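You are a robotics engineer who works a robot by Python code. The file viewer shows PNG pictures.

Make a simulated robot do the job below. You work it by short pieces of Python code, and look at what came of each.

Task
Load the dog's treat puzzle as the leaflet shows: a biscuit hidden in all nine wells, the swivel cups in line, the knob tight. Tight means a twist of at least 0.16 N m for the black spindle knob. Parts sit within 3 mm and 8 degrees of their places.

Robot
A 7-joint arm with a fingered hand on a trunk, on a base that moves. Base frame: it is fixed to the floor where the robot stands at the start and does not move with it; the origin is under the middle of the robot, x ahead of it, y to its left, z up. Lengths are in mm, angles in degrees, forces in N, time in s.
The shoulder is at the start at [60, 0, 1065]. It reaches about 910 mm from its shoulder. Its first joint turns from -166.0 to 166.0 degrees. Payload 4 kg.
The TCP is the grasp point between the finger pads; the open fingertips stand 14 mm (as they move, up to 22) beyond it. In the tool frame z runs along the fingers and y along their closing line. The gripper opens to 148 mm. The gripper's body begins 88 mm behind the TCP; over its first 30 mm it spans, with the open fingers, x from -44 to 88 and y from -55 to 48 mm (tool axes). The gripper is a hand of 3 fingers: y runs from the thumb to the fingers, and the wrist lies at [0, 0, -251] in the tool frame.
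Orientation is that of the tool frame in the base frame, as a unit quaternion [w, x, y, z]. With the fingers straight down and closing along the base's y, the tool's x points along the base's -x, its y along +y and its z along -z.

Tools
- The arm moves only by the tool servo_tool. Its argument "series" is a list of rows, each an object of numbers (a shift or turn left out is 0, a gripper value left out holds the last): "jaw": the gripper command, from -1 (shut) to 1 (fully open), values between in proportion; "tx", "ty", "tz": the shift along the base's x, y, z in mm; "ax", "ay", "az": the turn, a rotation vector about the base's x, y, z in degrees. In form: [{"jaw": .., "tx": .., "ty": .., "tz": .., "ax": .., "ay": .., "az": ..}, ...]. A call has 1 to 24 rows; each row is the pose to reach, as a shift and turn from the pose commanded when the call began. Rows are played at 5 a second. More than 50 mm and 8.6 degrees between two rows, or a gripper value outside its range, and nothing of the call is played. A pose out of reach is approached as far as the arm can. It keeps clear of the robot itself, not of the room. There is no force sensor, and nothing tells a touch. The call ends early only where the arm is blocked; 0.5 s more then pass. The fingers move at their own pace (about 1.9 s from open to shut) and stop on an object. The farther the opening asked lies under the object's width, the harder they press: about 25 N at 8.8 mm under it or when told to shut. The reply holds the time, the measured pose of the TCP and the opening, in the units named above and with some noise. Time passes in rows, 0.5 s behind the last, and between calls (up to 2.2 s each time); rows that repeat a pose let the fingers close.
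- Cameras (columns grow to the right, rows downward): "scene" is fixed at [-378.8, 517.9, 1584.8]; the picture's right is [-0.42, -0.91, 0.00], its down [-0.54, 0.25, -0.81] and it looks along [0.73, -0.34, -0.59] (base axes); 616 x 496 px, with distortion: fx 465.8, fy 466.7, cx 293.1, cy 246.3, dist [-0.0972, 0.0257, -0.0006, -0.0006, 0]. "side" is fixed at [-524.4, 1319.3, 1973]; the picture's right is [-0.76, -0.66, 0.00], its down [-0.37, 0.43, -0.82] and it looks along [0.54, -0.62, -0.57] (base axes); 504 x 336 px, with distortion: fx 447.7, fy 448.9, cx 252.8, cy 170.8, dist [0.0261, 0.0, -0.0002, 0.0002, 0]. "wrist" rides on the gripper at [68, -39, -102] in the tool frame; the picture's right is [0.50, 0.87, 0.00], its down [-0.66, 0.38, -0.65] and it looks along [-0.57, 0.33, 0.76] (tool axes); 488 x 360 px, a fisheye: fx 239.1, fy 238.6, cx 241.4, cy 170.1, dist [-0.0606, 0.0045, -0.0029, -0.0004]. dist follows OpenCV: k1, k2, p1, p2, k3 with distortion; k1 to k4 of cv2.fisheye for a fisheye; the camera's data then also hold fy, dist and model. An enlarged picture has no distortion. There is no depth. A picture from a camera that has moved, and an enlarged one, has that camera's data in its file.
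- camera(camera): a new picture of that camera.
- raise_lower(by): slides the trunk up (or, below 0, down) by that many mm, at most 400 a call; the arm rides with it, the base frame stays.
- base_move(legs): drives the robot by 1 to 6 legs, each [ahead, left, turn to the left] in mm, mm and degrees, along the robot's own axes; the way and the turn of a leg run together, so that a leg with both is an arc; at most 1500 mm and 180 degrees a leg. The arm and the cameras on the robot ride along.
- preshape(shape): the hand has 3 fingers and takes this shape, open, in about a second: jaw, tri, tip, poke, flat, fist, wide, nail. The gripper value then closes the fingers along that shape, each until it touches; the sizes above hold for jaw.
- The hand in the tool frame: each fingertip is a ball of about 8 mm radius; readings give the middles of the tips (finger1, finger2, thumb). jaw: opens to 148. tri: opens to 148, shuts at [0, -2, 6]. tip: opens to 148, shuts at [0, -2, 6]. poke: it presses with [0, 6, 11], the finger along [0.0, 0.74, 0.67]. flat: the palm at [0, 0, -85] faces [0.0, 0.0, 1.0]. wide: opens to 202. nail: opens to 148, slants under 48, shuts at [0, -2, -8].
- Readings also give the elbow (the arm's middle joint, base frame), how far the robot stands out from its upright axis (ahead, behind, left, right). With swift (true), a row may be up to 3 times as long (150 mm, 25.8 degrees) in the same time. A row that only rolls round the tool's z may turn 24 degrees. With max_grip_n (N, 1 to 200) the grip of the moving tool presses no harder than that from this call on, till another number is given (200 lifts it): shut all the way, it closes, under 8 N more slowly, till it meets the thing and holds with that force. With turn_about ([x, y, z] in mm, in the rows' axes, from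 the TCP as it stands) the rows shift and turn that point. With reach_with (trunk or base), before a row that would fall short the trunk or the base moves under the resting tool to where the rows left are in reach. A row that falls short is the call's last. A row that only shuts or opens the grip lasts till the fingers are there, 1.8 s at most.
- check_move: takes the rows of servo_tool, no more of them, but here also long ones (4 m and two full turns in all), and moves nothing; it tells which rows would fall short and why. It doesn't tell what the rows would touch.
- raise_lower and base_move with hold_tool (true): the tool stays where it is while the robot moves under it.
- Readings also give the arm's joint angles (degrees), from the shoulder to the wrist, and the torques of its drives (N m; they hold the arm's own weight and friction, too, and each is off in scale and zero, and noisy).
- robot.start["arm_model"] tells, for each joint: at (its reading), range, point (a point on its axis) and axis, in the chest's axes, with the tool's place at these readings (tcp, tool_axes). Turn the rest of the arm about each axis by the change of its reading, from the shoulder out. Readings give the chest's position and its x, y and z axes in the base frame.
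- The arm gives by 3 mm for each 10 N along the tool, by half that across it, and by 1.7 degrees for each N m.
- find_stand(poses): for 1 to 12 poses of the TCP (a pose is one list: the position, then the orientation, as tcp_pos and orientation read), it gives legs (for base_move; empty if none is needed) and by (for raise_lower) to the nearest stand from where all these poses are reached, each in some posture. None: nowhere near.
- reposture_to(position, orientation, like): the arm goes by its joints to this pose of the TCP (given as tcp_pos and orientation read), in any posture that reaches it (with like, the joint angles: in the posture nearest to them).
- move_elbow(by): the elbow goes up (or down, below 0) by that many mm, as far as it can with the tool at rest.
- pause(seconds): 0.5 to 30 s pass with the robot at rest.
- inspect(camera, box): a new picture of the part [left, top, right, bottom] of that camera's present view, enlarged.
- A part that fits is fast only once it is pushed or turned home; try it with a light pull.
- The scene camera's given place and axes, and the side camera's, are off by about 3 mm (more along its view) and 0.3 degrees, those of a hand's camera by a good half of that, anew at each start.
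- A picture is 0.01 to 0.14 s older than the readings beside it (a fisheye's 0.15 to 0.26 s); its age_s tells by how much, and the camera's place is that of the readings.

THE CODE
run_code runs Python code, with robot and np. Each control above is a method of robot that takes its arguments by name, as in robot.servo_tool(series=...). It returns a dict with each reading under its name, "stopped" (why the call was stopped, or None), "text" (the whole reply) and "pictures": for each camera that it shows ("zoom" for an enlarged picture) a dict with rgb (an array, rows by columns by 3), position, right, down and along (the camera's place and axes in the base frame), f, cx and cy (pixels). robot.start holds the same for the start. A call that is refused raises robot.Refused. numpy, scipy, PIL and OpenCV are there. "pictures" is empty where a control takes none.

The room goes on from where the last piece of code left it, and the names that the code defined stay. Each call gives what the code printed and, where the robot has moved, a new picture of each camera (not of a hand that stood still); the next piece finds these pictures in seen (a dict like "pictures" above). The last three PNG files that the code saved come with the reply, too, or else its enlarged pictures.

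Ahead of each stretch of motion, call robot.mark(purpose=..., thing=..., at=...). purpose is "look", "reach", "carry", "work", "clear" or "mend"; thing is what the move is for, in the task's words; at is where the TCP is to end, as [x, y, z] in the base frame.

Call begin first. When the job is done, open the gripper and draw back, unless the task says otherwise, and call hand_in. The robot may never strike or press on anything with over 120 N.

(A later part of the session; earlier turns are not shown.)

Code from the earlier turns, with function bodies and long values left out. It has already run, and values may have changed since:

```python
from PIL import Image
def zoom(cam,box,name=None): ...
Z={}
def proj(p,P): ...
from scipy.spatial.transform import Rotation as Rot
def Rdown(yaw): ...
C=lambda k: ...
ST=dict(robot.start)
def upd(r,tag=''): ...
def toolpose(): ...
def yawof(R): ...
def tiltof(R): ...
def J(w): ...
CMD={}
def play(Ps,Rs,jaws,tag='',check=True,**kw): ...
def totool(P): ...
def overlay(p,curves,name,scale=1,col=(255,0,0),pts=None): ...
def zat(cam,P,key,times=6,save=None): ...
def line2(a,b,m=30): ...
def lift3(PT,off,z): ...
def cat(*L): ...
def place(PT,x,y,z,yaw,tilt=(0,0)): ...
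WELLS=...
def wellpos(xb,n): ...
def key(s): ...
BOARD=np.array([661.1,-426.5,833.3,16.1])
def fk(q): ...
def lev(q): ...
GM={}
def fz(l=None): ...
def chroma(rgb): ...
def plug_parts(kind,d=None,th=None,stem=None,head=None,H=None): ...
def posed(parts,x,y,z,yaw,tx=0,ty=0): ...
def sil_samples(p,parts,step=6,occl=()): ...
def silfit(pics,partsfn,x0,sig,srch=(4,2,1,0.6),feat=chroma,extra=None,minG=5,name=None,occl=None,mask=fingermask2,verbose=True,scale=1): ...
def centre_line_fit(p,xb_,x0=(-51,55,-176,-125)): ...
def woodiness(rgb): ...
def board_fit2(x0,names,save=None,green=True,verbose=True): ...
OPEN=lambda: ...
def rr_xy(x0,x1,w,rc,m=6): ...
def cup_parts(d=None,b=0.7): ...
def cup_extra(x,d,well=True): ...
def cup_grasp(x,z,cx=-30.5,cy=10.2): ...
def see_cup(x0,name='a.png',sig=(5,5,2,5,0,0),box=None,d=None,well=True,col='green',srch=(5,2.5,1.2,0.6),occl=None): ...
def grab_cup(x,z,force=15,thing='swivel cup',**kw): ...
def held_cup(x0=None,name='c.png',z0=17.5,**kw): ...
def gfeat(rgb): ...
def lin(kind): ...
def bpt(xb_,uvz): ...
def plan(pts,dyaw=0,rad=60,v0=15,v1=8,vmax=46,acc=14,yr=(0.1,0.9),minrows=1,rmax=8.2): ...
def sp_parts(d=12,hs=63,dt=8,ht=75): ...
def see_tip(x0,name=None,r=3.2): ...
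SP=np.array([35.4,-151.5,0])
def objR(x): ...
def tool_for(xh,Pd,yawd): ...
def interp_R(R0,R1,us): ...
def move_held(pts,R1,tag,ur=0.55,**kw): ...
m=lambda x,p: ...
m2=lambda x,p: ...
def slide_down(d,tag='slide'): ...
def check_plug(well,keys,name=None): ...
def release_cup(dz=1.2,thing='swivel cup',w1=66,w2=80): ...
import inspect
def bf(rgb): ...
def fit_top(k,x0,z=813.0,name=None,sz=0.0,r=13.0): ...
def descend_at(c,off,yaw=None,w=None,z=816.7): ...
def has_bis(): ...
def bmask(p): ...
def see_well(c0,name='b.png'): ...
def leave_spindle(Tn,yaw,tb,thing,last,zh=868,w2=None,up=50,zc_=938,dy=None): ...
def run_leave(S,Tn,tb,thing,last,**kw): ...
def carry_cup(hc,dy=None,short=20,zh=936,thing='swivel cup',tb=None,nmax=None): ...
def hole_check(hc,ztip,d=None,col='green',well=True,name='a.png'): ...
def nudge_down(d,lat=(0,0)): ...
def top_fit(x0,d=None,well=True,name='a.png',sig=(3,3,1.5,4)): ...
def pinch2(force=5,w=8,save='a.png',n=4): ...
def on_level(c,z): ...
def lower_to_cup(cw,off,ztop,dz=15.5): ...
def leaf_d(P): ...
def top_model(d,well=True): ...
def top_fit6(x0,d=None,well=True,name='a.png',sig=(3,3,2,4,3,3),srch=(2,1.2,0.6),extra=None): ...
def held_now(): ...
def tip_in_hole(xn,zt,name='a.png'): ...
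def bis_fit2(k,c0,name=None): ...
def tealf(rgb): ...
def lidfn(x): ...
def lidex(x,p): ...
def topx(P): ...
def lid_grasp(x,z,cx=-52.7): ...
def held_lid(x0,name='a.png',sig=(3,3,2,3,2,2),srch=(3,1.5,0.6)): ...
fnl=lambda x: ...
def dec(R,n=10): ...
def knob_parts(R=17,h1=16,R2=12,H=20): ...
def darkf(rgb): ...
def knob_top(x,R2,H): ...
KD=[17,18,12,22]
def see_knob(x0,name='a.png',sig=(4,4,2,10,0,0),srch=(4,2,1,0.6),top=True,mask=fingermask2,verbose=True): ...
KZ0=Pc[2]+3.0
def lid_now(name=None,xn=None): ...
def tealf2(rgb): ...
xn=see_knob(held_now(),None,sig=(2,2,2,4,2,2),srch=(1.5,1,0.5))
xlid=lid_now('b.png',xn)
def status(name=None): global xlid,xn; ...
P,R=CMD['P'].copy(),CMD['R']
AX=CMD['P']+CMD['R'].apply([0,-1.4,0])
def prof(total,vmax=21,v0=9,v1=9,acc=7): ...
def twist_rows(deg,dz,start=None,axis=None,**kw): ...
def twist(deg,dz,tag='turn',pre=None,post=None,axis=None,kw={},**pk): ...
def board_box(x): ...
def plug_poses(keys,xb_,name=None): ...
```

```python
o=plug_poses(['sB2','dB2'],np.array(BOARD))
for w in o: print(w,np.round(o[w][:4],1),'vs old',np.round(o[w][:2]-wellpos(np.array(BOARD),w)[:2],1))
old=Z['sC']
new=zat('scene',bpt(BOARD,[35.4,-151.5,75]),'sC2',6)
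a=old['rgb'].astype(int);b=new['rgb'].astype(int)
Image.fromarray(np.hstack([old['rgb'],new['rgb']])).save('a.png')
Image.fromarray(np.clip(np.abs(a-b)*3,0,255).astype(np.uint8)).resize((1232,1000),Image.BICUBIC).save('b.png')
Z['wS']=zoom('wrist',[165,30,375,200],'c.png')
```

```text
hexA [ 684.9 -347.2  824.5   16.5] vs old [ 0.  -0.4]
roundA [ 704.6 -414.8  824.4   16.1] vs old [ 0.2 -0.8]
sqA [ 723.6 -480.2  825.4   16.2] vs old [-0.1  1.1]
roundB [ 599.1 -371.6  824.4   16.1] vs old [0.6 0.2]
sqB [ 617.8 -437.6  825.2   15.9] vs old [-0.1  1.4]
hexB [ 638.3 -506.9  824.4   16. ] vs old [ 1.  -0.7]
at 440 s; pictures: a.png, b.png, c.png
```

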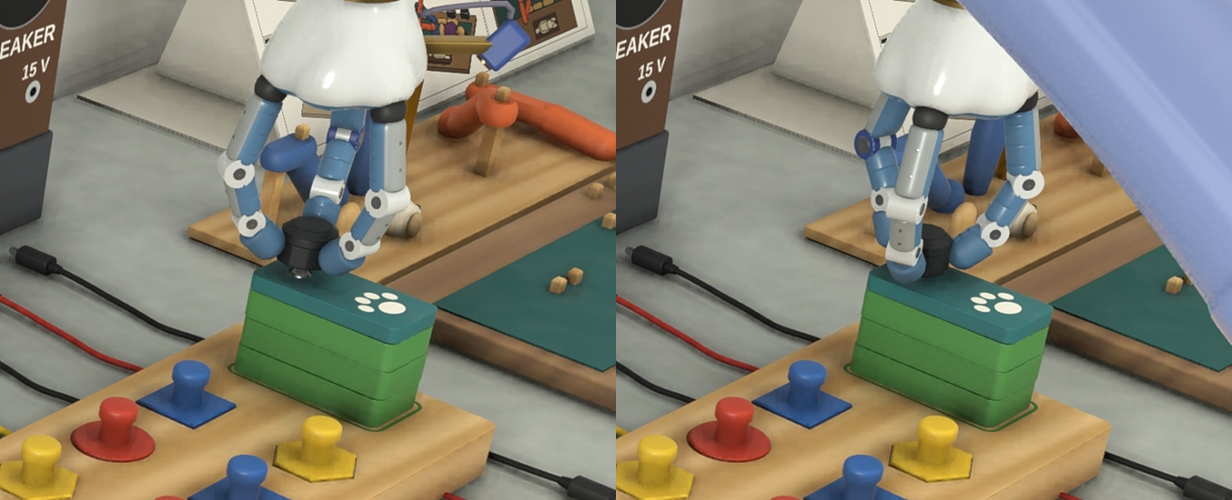

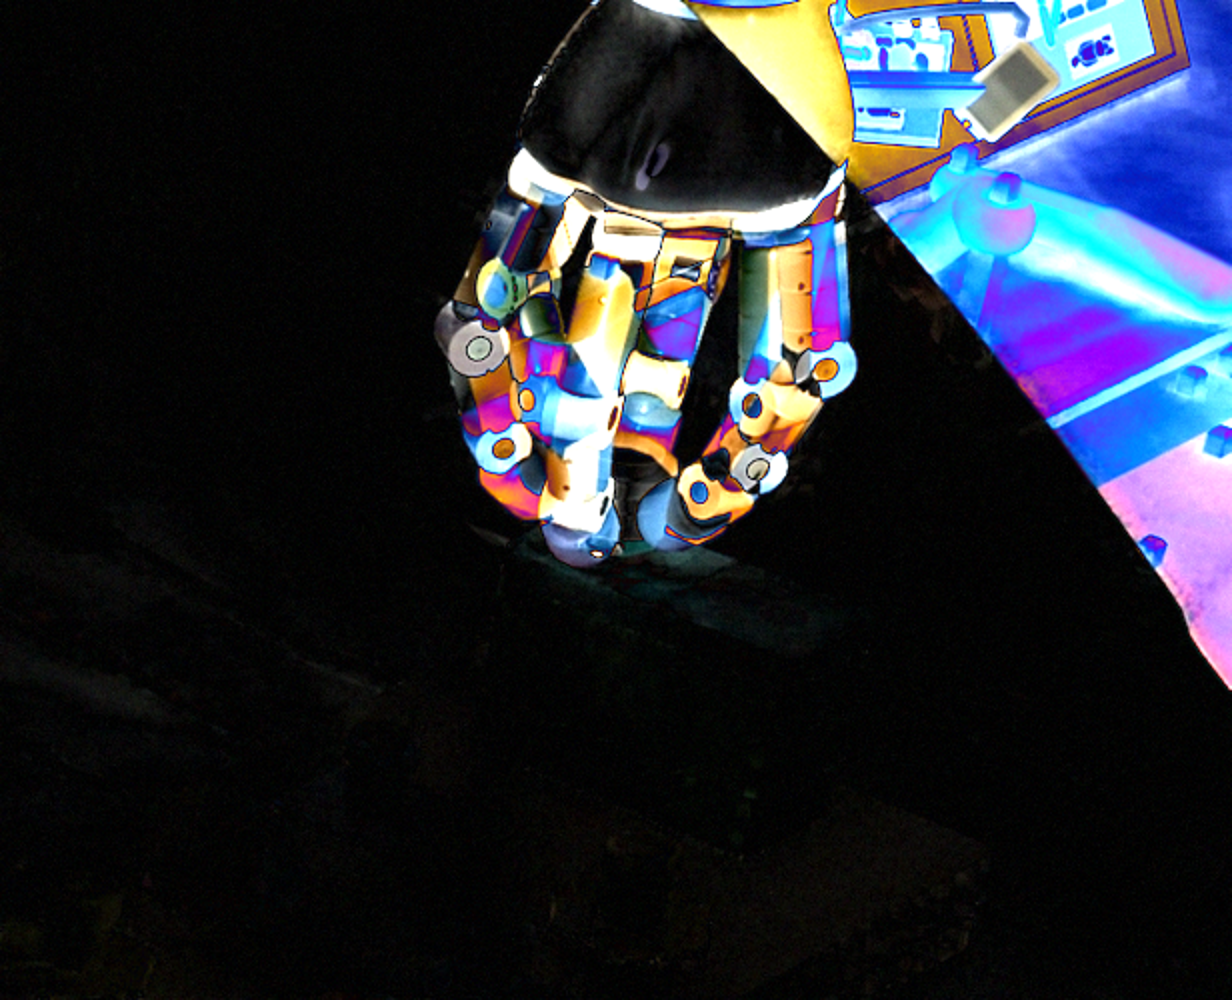

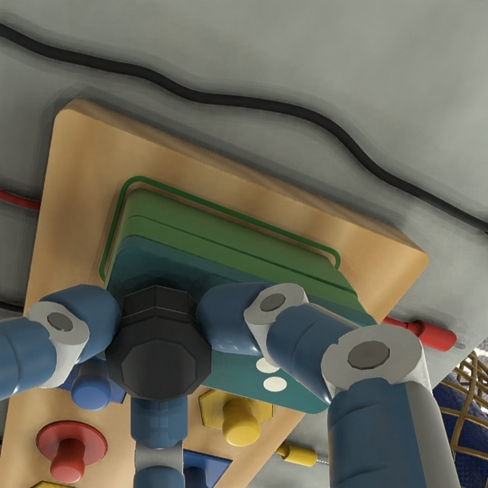

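```python
print(ST["joints allow a turn about the tool's z of"])
def regrip(deg,dz,w=41,force=8,centre=True):
    P0,R0=CMD['P'].copy(),CMD['R'];u=prof(deg,vmax=23.5,v0=12,v1=10,acc=8)
    tgt=np.r_[AX[:2] if centre else P0[:2],P0[2]+dz]
    rows=[dict(jaw=J(w))]
    for s in u:
        d=(tgt-P0)*min(1,s*1.5);rows.append(dict(tx=float(d[0]),ty=float(d[1]),tz=float(d[2]),az=float(deg*s)))
    rows+=[dict(rows[-1]),dict(rows[-1],jaw=-1.0)]
    c=robot.check_move(series=rows)
    if 'every row is in reach' not in c['text']: print('CHECK',c['text']);raise RuntimeError('reach')
    robot.mark(purpose='work',thing='black spindle knob',at=[float(a) for a in tgt])
    r=upd(robot.servo_tool(series=rows,max_grip_n=force),'regrip')
    CMD['P']=tgt;CMD['R']=Rot.from_euler('z',deg,degrees=True)*R0
    P,R=toolpose()
    print('regrip rows',len(rows),'clock',ST['clock'],'P',P,'err',np.round(P-CMD['P'],2).tolist(),'yaw %.2f cmd %.2f'%(yawof(R),yawof(CMD['R'])),'w',ST['gripper_width'],'j',ST['joint angles'],ST["joints allow a turn about the tool's z of"])
    if r.get('stopped'): print(r['text'])
KYAW=(yawof(CMD['R'])+33.3)%36;print(KYAW)
for d in (324,340,360):
    rows=[dict(az=float(d*s)) for s in prof(d,vmax=23.5,v0=12,v1=10,acc=8)];print(d,robot.check_move(series=rows)['text'][:200])
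```

```text
[50.0, -360.0]
16.121573475496746
324 every row is in reach
fingertips at the last pose, as now bent (base frame): [[718.0, -571.0, 912.0], [740.0, -541.0, 911.0], [757.0, -575.0, 912.0]]
340 every row is in reach
fingertips at the last pose, as now bent (base frame): [[721.0, -576.0, 912.0], [734.0, -541.0, 911.0], [759.0, -569.0, 912.0]]
360 every row is in reach
fingertips at the last pose, as now bent (base frame): [[727.0, -581.0, 912.0], [727.0, -544.0, 911.0], [761.0, -561.0, 912.0]]
at 440 s; pictures: scene, wrist, side
```

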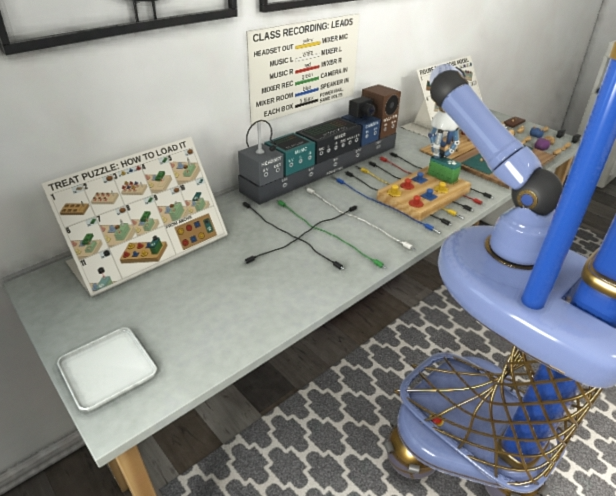

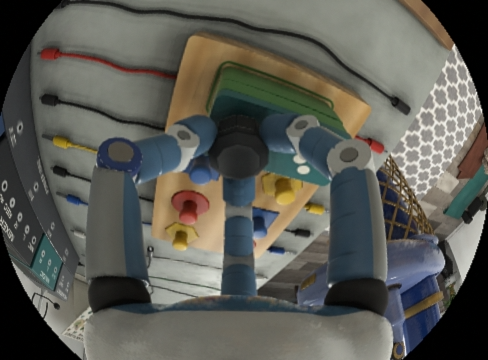

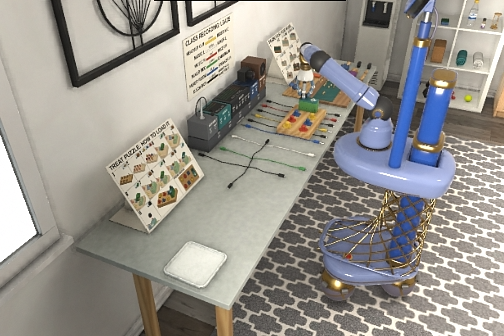

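```python
regrip(324,1.5)
HX=np.array([0,0,18.0]);HR=Rdown(0).inv()*Rot.from_euler('z',33.3,degrees=True)
status('a.png')
def knob_scene(name='c.png'):
    k=key('sk');zat('scene',bpt(BOARD,[35.4,-151.5,75]),k,6);return k
ks=[knob_scene()];Image.fromarray(Z[ks[-1]]['rgb'][170:330,220:400]).resize((900,800),Image.BICUBIC).save('c.png')
```

```text
regrip rows 19 clock 446.4 P [ 739.1 -561.5  918.7] err [-0.23, -0.25, 0.02] yaw 54.83 cmd 54.82 w 29.6 j [34.4, 41.0, 0.8, 78.5, -0.6, 60.8, -162.3] [360.0, -40.0]
F -0.4 tq [0.21, -15.5, -0.23, -5.91, -0.2, 0.03, -0.04] j7 -162.3 tips [[20.2, 10.7, 4.6], [-18.8, 9.9, 4.6], [-0.3, -22.4, 6.3]] depth cmd 7.9
knob in tool [-0.2  0.  16.8] rel yaw 33.6 tilt [-2.1 -1.1]
sil [739.3, -561.2, 886.57, 16.64, 0.0, 0.0] sd [0.15, 0.09, 0.3, 0.08] n 95 inl 95 med 0.08
knob-lid [-0.2 -0.2  5.3] lid yaw 16.64
at 446 s; pictures: scene, wrist, side, a.png, b.png, c.png
```

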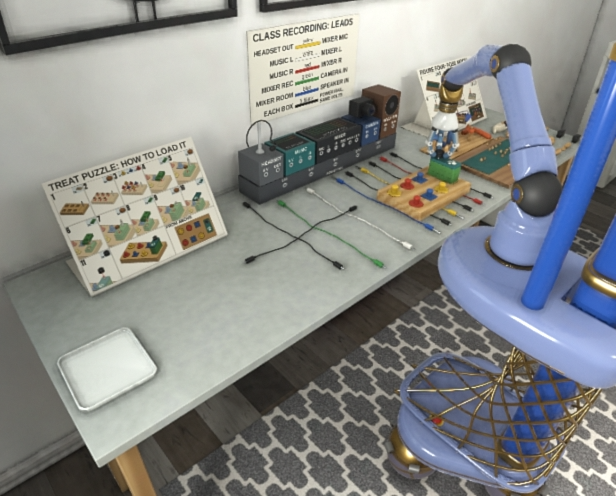

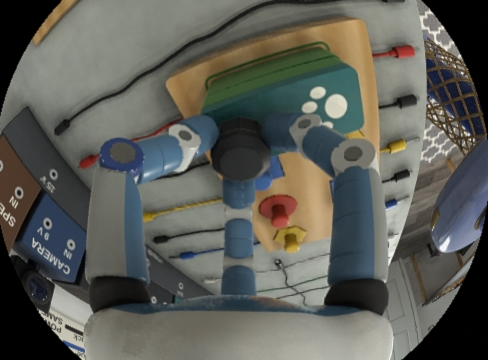

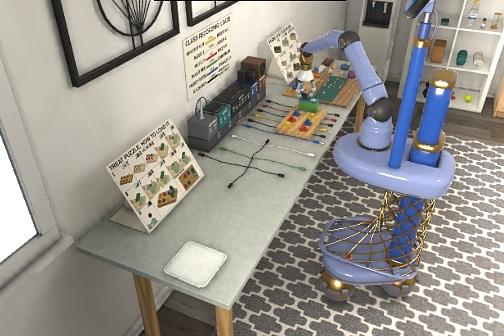

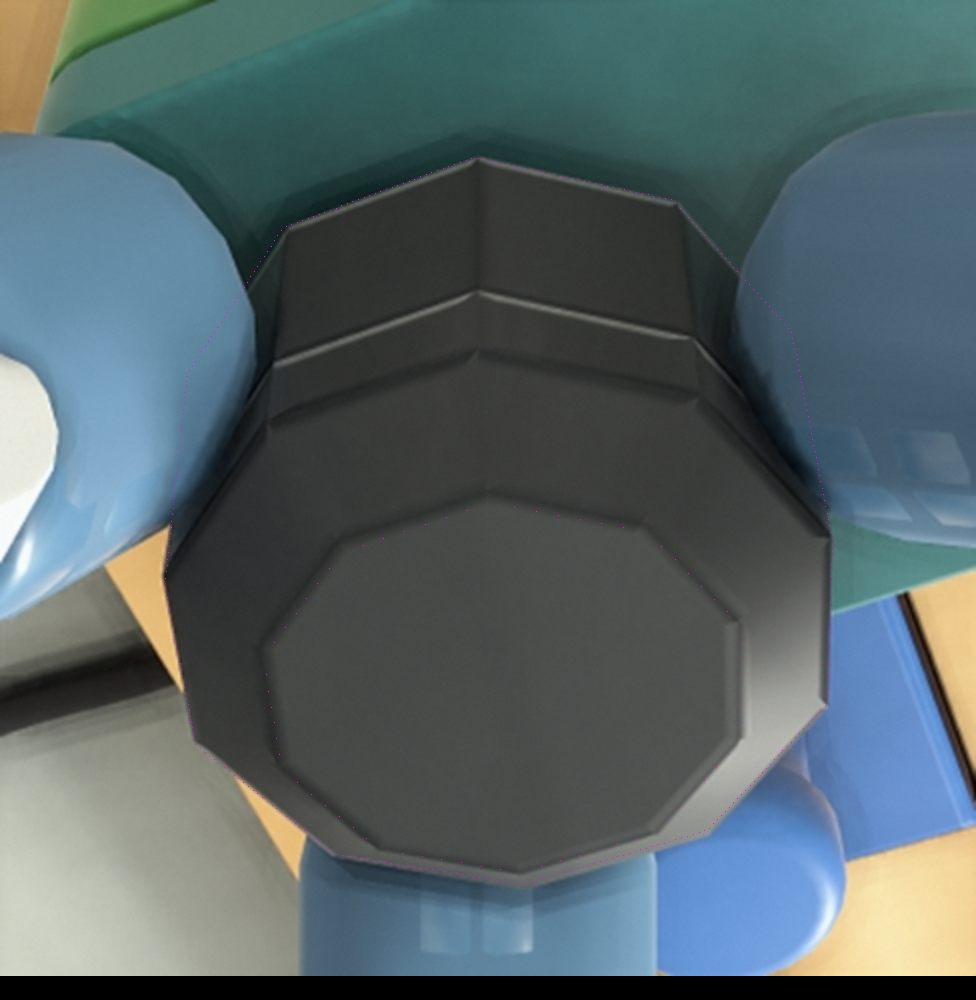

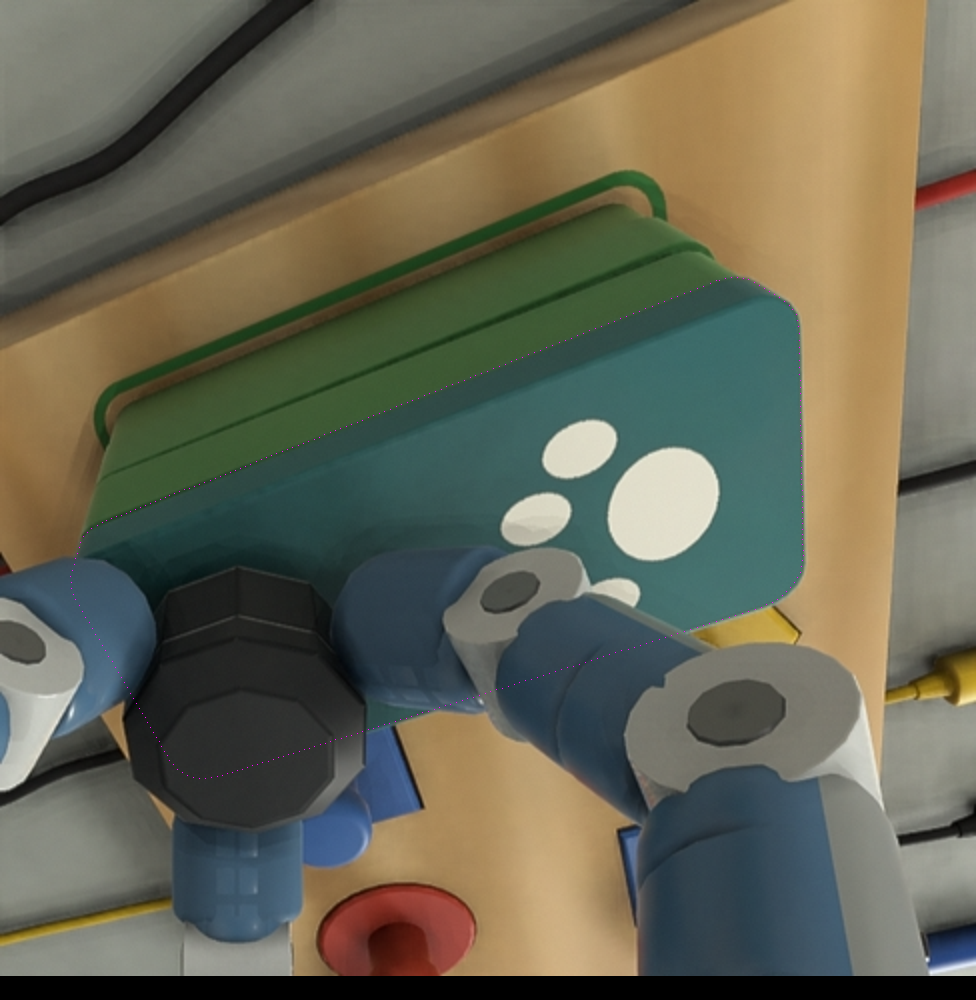

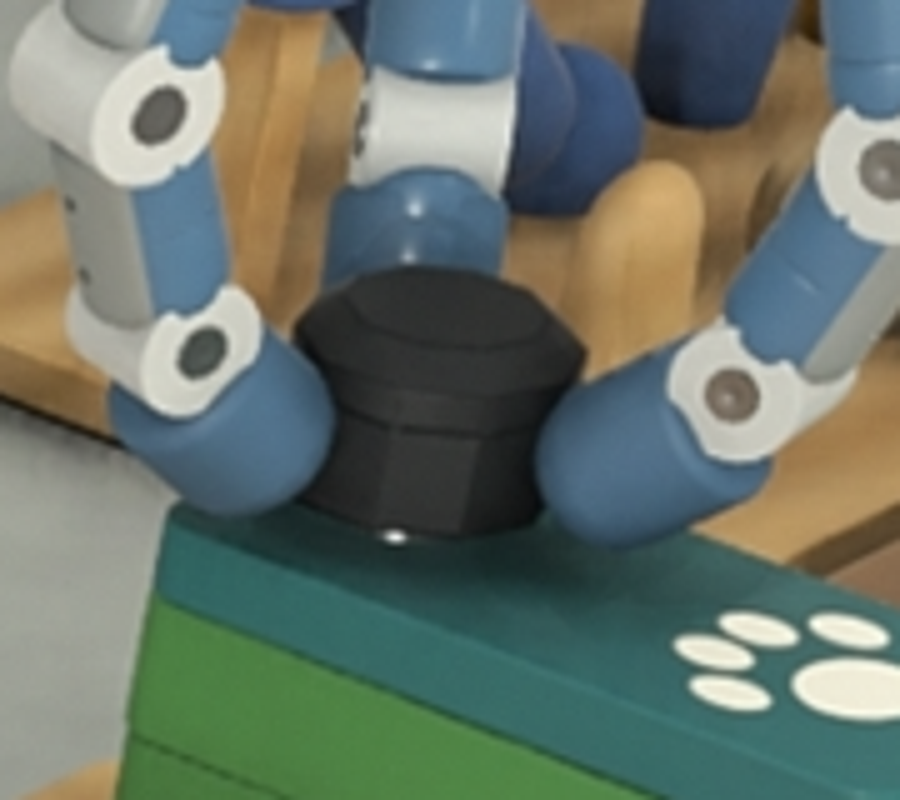

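```python
def darkf2(rgb):
    f=rgb.astype(np.float32);return np.clip(f.max(-1),45,85)*4
def knob_z(k,z0,yaw0,xy0=None,name=None,sxy=0.0):
    p=C(k)
    def m(x,p):
        V=dec(KD[2]);W=dec(KD[0])
        L=[lift3(line2(V[i]*0.9+V[(i+1)%10]*0.1,V[i]*0.1+V[(i+1)%10]*0.9,5),(0,0),KD[3]) for i in range(10)]
        return place(cat(*L),*x[:4])
    x=silfit([p],lambda x: posed(knob_parts(*KD),*x),[*(KXY if xy0 is None else xy0),z0,yaw0,0,0],[sxy,sxy,3,8,0,0],feat=darkf2,mask=None,name=name,scale=2,srch=(2.5,1.5,1,0.8),verbose=True)
    return x
KXY=np.array([737.0,-561.5])
xa=knob_z('sC',907,141,sxy=0.3);xb2_=knob_z(ks[-1],902,88.4,sxy=0.3)
ims=[]
for k,x in (('sC',xa),(ks[-1],xb2_)):
    p=C(k);S=sil_samples(p,posed(knob_parts(*KD),*x),step=2);V=np.vstack(posed(knob_parts(*KD),*x));P=V[S[0]]*(1-S[2])+V[S[1]]*S[2]
    ims.append(np.array(overlay(p,[P],None,5,col=(255,0,255)))[5*200:5*300,5*260:5*360])
Image.fromarray(np.hstack(ims)).save('a.png')
for k in ('sC',ks[-1]):
    col=Z[k]['rgb'][200:240,305:318].astype(float).max(-1).mean(1);print(np.round(col).astype(int).tolist())
p=C('sC');print(proj(p,np.array([737,-561.5,925.]))-proj(p,np.array([737,-561.5,926.])))
```

```text
sil [736.89, -561.6, 905.2, 144.82, 0.0, 0.0] sd [0.32, 0.32, 0.25, 4.36] n 17 inl 17 med 0.27
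sil [737.05, -561.45, 900.48, 97.61, 0.0, 0.0] sd [0.27, 0.27, 0.31, 4.56] n 15 inl 14 med 0.40
[109, 113, 114, 114, 115, 114, 114, 115, 115, 114, 113, 111, 107, 101, 95, 82, 64, 51, 48, 49, 49, 50, 50, 50, 50, 50, 50, 50, 49, 49, 48, 45, 44, 49, 50, 49, 49, 49, 49, 49]
[198, 192, 186, 163, 141, 143, 145, 144, 142, 138, 136, 134, 132, 128, 124, 123, 122, 119, 115, 110, 106, 103, 98, 80, 57, 48, 47, 48, 48, 48, 49, 49, 49, 49, 50, 50, 50, 50, 48, 45]
[-0.3  1.6]
at 446 s; pictures: a.png
```

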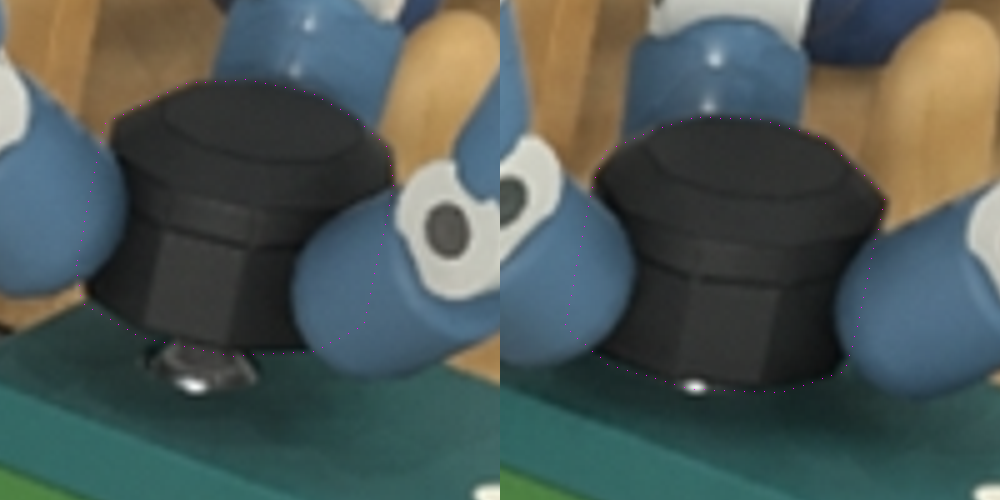

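```python
KS=[xb2_[2]]
def stroke(deg=-324,dz=-1.4,**kw):
    robot.mark(purpose='work',thing='black spindle knob',at=[float(AX[0]),float(AX[1]),float(CMD['P'][2]+dz)])
    twist(deg,dz,vmax=23,v0=11,v1=10,acc=8,**kw);print('F',round(fz(),1),'tq',ST['joint torques'],'tips',ST['fingertips'])
def measure():
    status('a.png');k=knob_scene();x=knob_z(k,KS[-1]-1.1,xn[3],sxy=0.2);KS.append(x[2]);print('scene z',np.round(KS,2),'gap %.1f'%(5.3+KS[-1]-KS[0]))
    Image.fromarray(Z[k]['rgb'][170:330,220:400]).resize((900,800),Image.BICUBIC).save('c.png');return k
stroke()
regrip(324,1.3)
k=measure()
```

```text
turn rows 16 clock 450.0 P [ 739.2 -561.   918.1] err [-0.11, 0.21, 0.81] yaw 90.40 cmd 90.82 tilt [-0.02, 0.04] w 30.5 j [-1.1, 58.6, -64.7, 78.8, 53.0, 75.3, 130.0]
F -1.7 tq [0.67, -14.28, -7.37, -4.8, 0.06, -1.0, -0.01] tips [[20.2, 10.7, 4.6], [-18.0, 11.0, 4.9], [-0.6, -21.7, 4.4]]
regrip rows 19 clock 456.8 P [ 740.  -562.1  918.6] err [0.64, -0.84, -0.05] yaw 54.78 cmd 54.82 w 29.5 j [34.2, 41.2, 0.5, 78.2, -0.6, 61.0, -162.3] [360.0, -40.0]
F -1.5 tq [1.04, -15.49, -1.02, -7.33, -0.49, -0.66, -0.05] j7 -162.3 tips [[19.6, 11.6, 6.0], [-19.3, 11.8, 5.7], [-0.6, -21.7, 4.4]] depth cmd 8.0
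knob in tool [-0.5  0.6 18.1] rel yaw 34.4 tilt [-1.7 -0.1]
sil [740.06, -561.18, 886.16, 16.56, 0.0, 0.0] sd [0.17, 0.1, 0.32, 0.08] n 95 inl 95 med 0.09
knob-lid [-0.5 -0.2  4.3] lid yaw 16.56
sil [737.02, -561.48, 899.31, 97.01, 0.0, 0.0] sd [0.19, 0.19, 0.29, 6.08] n 13 inl 12 med 0.31
scene z [900.5 899.3] gap 4.1
at 457 s; pictures: scene, wrist, side, a.png, b.png, c.png
```

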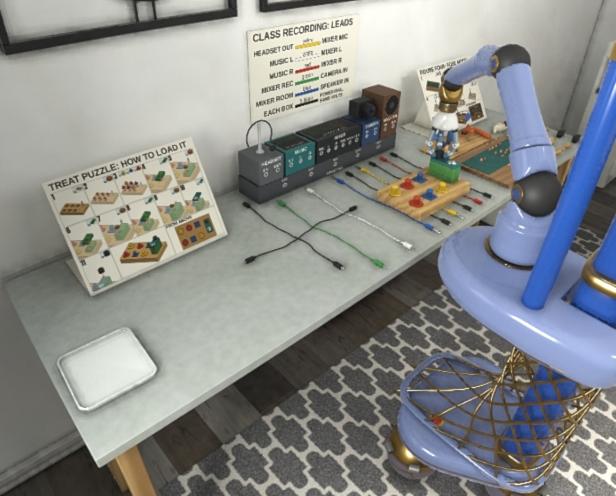

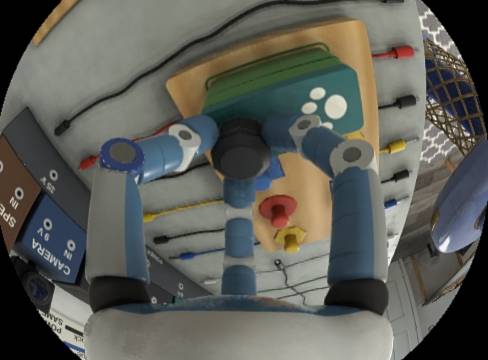

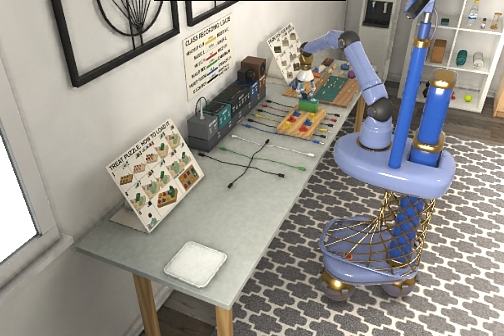

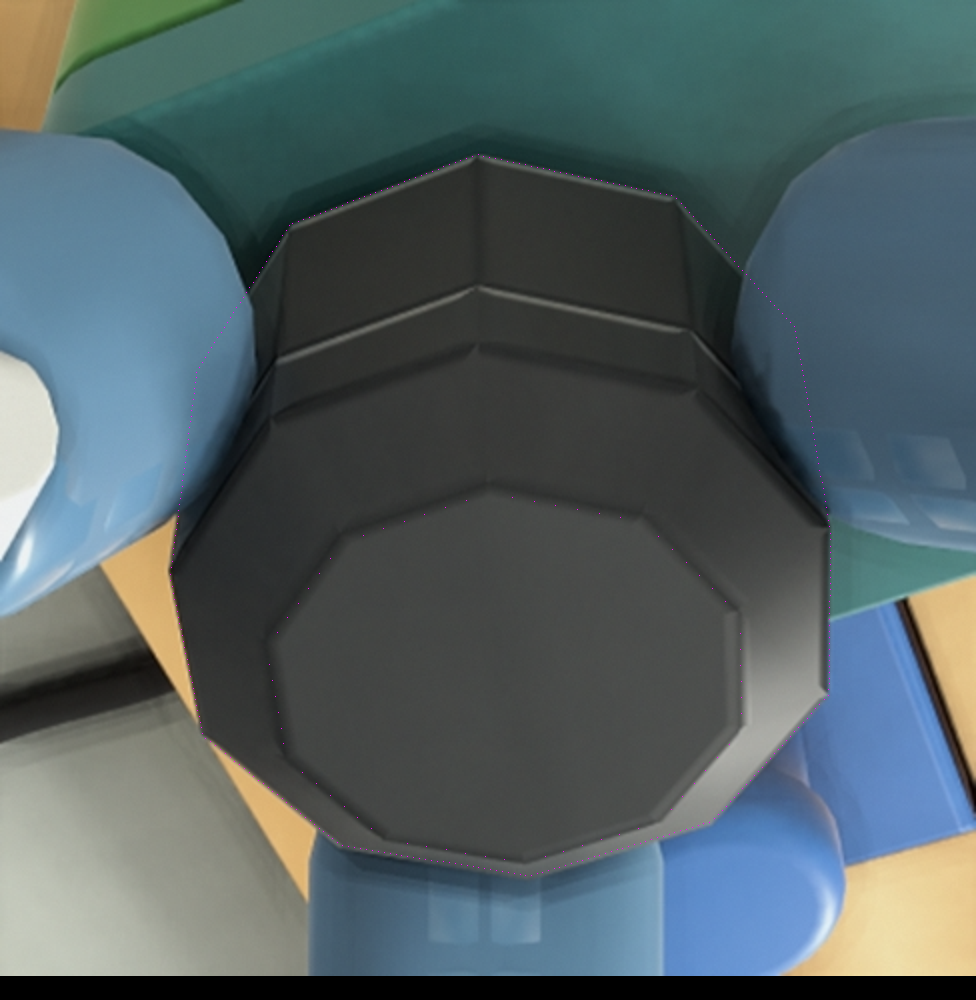

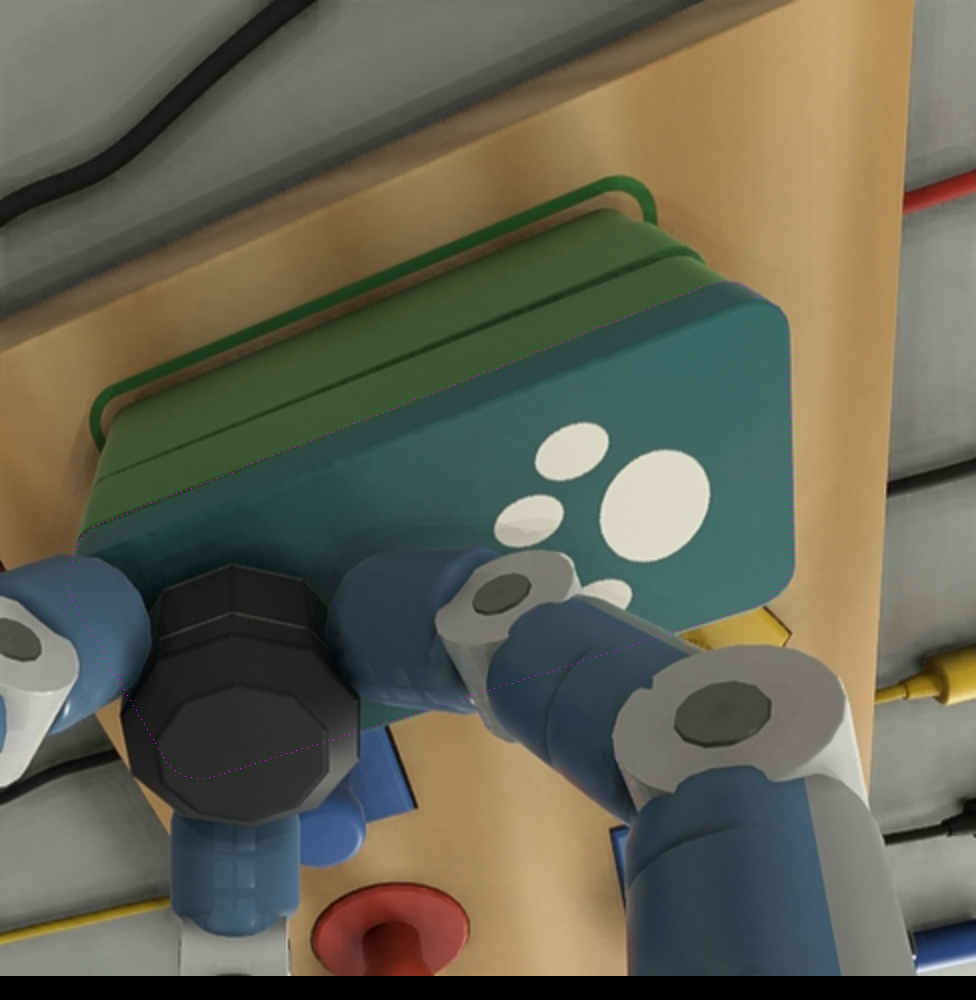

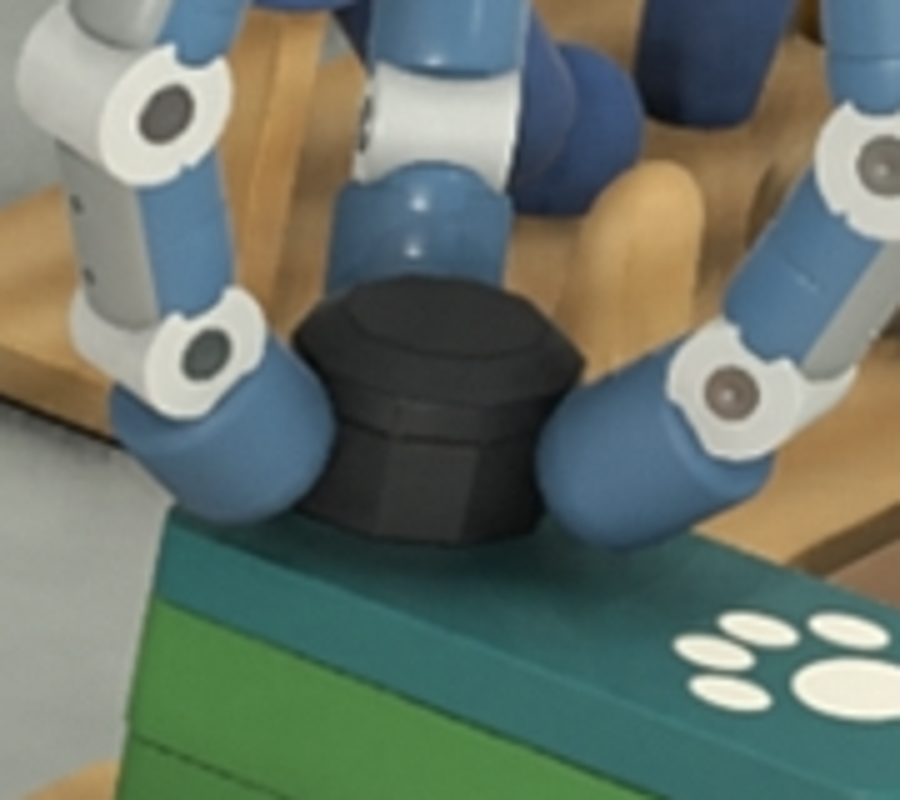

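```python
stroke(dz=-1.8)
regrip(324,0.6)
k=measure()
```

```text
turn rows 16 clock 460.4 P [ 739.5 -561.3  917.9] err [0.1, -0.07, 1.1] yaw 90.41 cmd 90.82 tilt [-0.17, 0.43] w 31.2 j [-1.3, 59.5, -65.7, 78.5, 53.8, 76.0, 129.8]
F -1.7 tq [0.58, -14.33, -7.39, -4.77, 0.12, -0.92, -0.07] tips [[19.7, 12.2, 4.8], [-19.3, 11.8, 5.7], [-0.6, -21.7, 4.4]]
regrip rows 19 clock 466.0 P [ 739.  -562.6  917.2] err [-0.37, -1.35, -0.2] yaw 54.93 cmd 54.82 w 29.8 j [33.7, 41.4, -0.3, 78.4, 0.1, 60.5, -162.9] [360.0, -40.0]
F 0.6 tq [-0.16, -14.78, 0.08, -6.01, -0.01, -0.21, -0.06] j7 -162.9 tips [[19.3, 12.2, 6.0], [-18.9, 12.1, 5.6], [0.5, -20.8, 6.2]] depth cmd 9.2
knob in tool [-0.4  1.5 18.4] rel yaw 34.0 tilt [-1.7 -0.2]
sil [738.44, -561.36, 886.11, 16.57, 0.0, 0.0] sd [0.17, 0.1, 0.31, 0.08] n 99 inl 99 med 0.07
knob-lid [-0.6 -0.   2.7] lid yaw 16.57
sil [737.04, -561.46, 898.27, 99.64, 0.0, 0.0] sd [0.19, 0.19, 0.28, 3.59] n 15 inl 13 med 0.27
scene z [900.5 899.3 898.3] gap 3.1
at 466 s; pictures: scene, wrist, side, a.png, b.png, c.png
```

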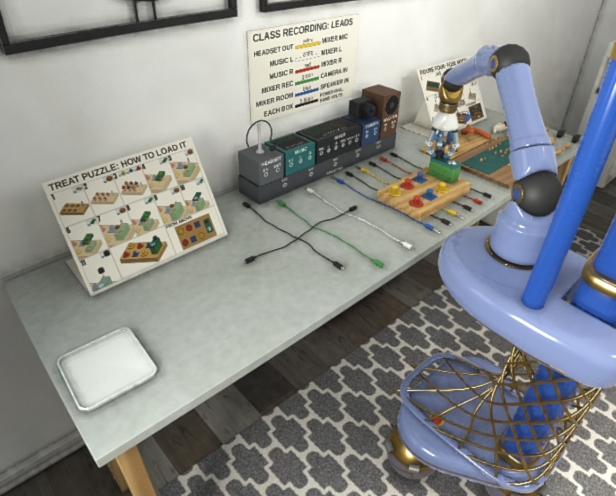

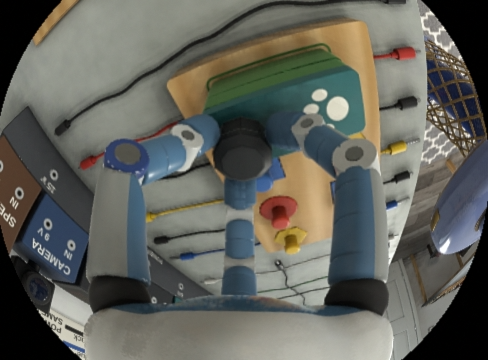

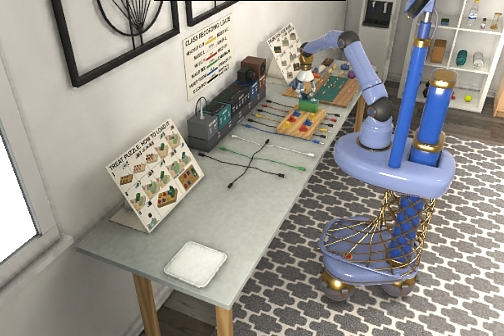

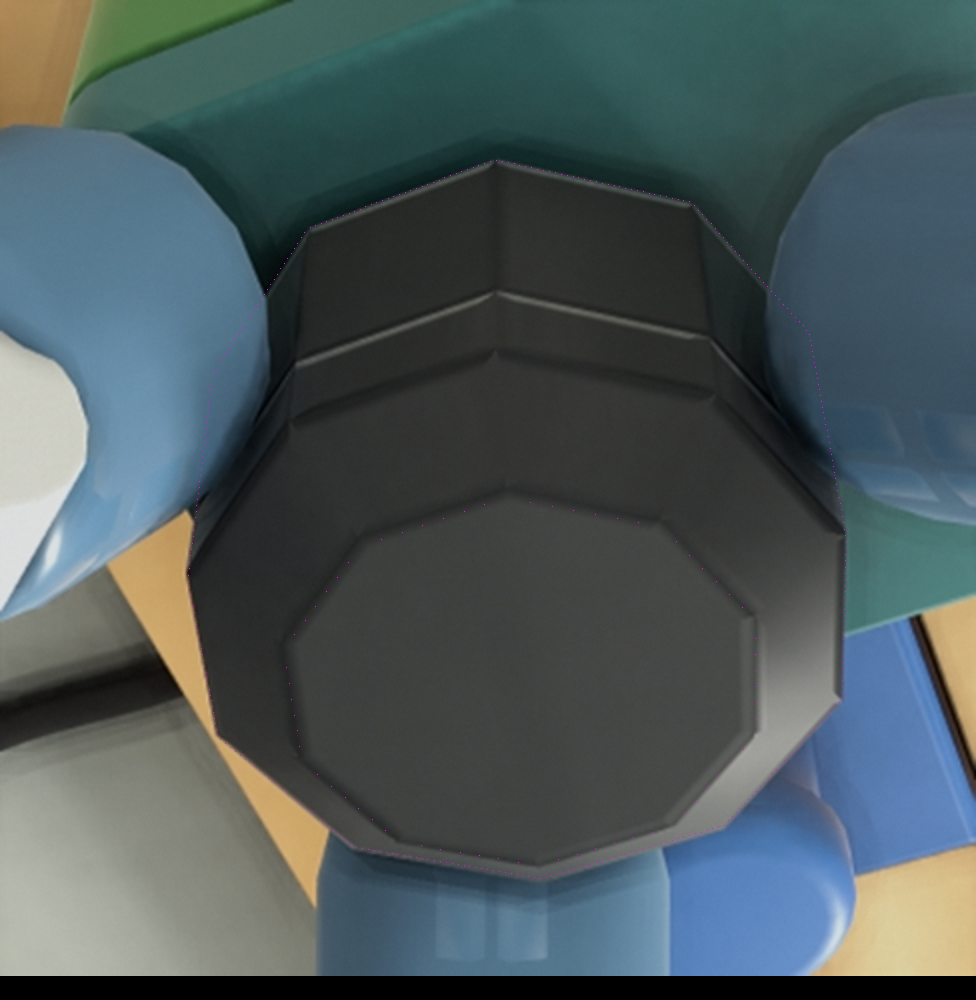

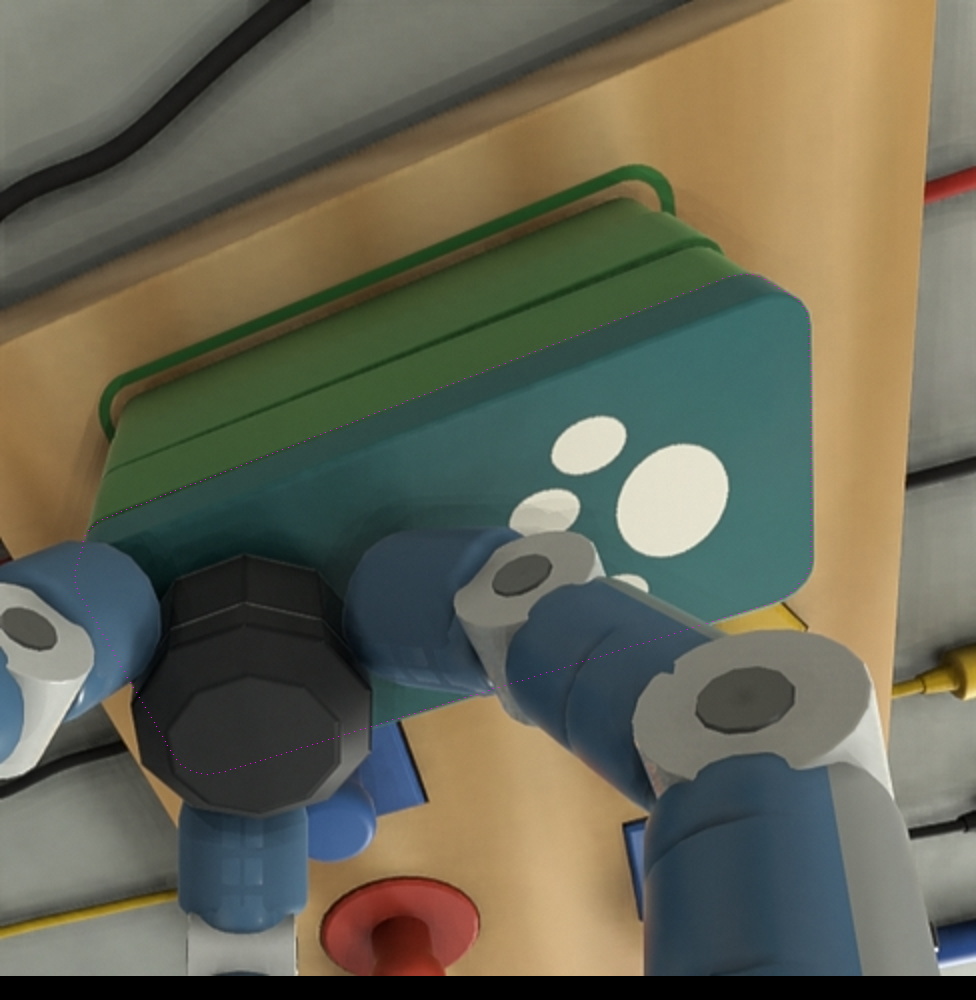

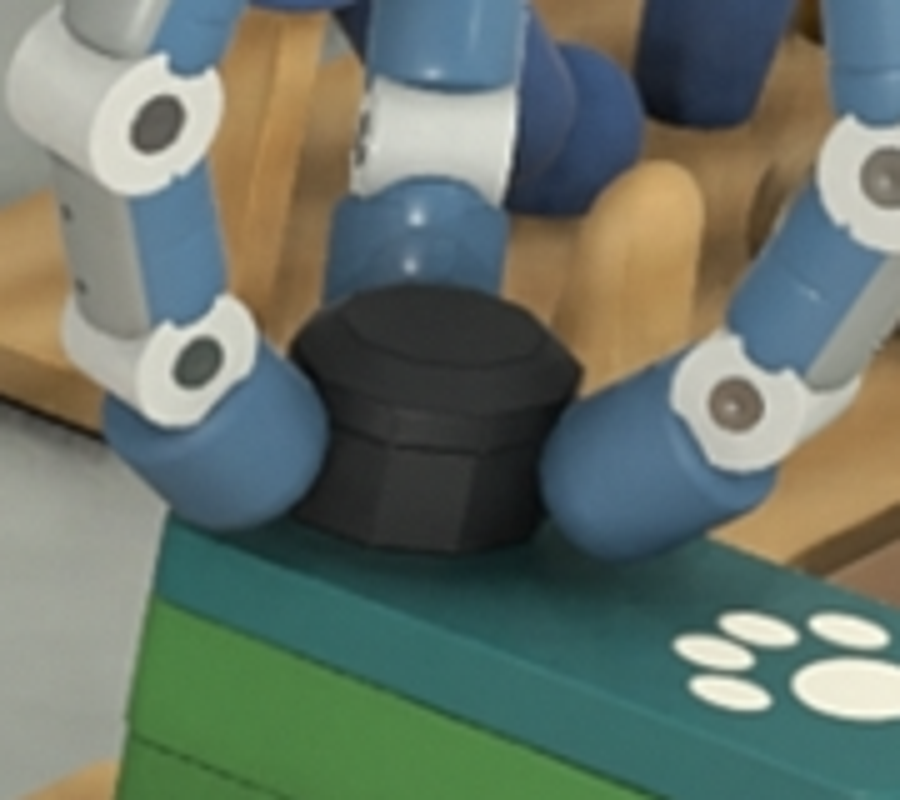

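```python
AX=CMD['P']+CMD['R'].apply([-0.1,1.2,0])
stroke(dz=-1.5)
regrip(324,0.5)
k=measure()
```

```text
turn rows 16 clock 469.6 P [ 738.8 -561.3  916. ] err [-0.88, -0.78, 0.13] yaw 90.88 cmd 90.82 tilt [-0.11, 0.23] w 29.7 j [-1.1, 59.2, -65.1, 78.4, 53.4, 75.7, 129.6]
F -0.0 tq [-0.98, -14.24, -5.89, -4.42, 0.29, -0.09, -0.04] tips [[19.3, 12.2, 6.0], [-19.1, 12.4, 5.2], [0.3, -21.2, 4.9]]
regrip rows 19 clock 475.3 P [ 737.1 -562.4  917.3] err [-1.3, -1.97, 0.92] yaw 54.74 cmd 54.82 w 29.7 j [33.8, 41.3, -0.2, 78.5, 0.1, 60.7, -162.7] [360.0, -40.0]
F -0.0 tq [-0.53, -15.17, 0.5, -6.05, 0.12, -0.26, -0.07] j7 -162.7 tips [[19.4, 11.8, 5.5], [-18.2, 11.1, 6.3], [0.4, -22.6, 5.4]] depth cmd 10.2
knob in tool [-0.5 -0.3 19. ] rel yaw 0.2 tilt [-1.7 -0.1]
sil [738.16, -562.1, 886.58, 16.61, 0.0, 0.0] sd [0.17, 0.1, 0.31, 0.08] n 97 inl 97 med 0.07
knob-lid [-0.6 -0.1  1.8] lid yaw 16.61
sil [737.0, -561.5, 897.11, 97.79, 0.0, 0.0] sd [0.19, 0.19, 0.29, 5.12] n 11 inl 11 med 0.25
scene z [900.5 899.3 898.3 897.1] gap 1.9
at 475 s; pictures: scene, wrist, side, a.png, b.png, c.png
```

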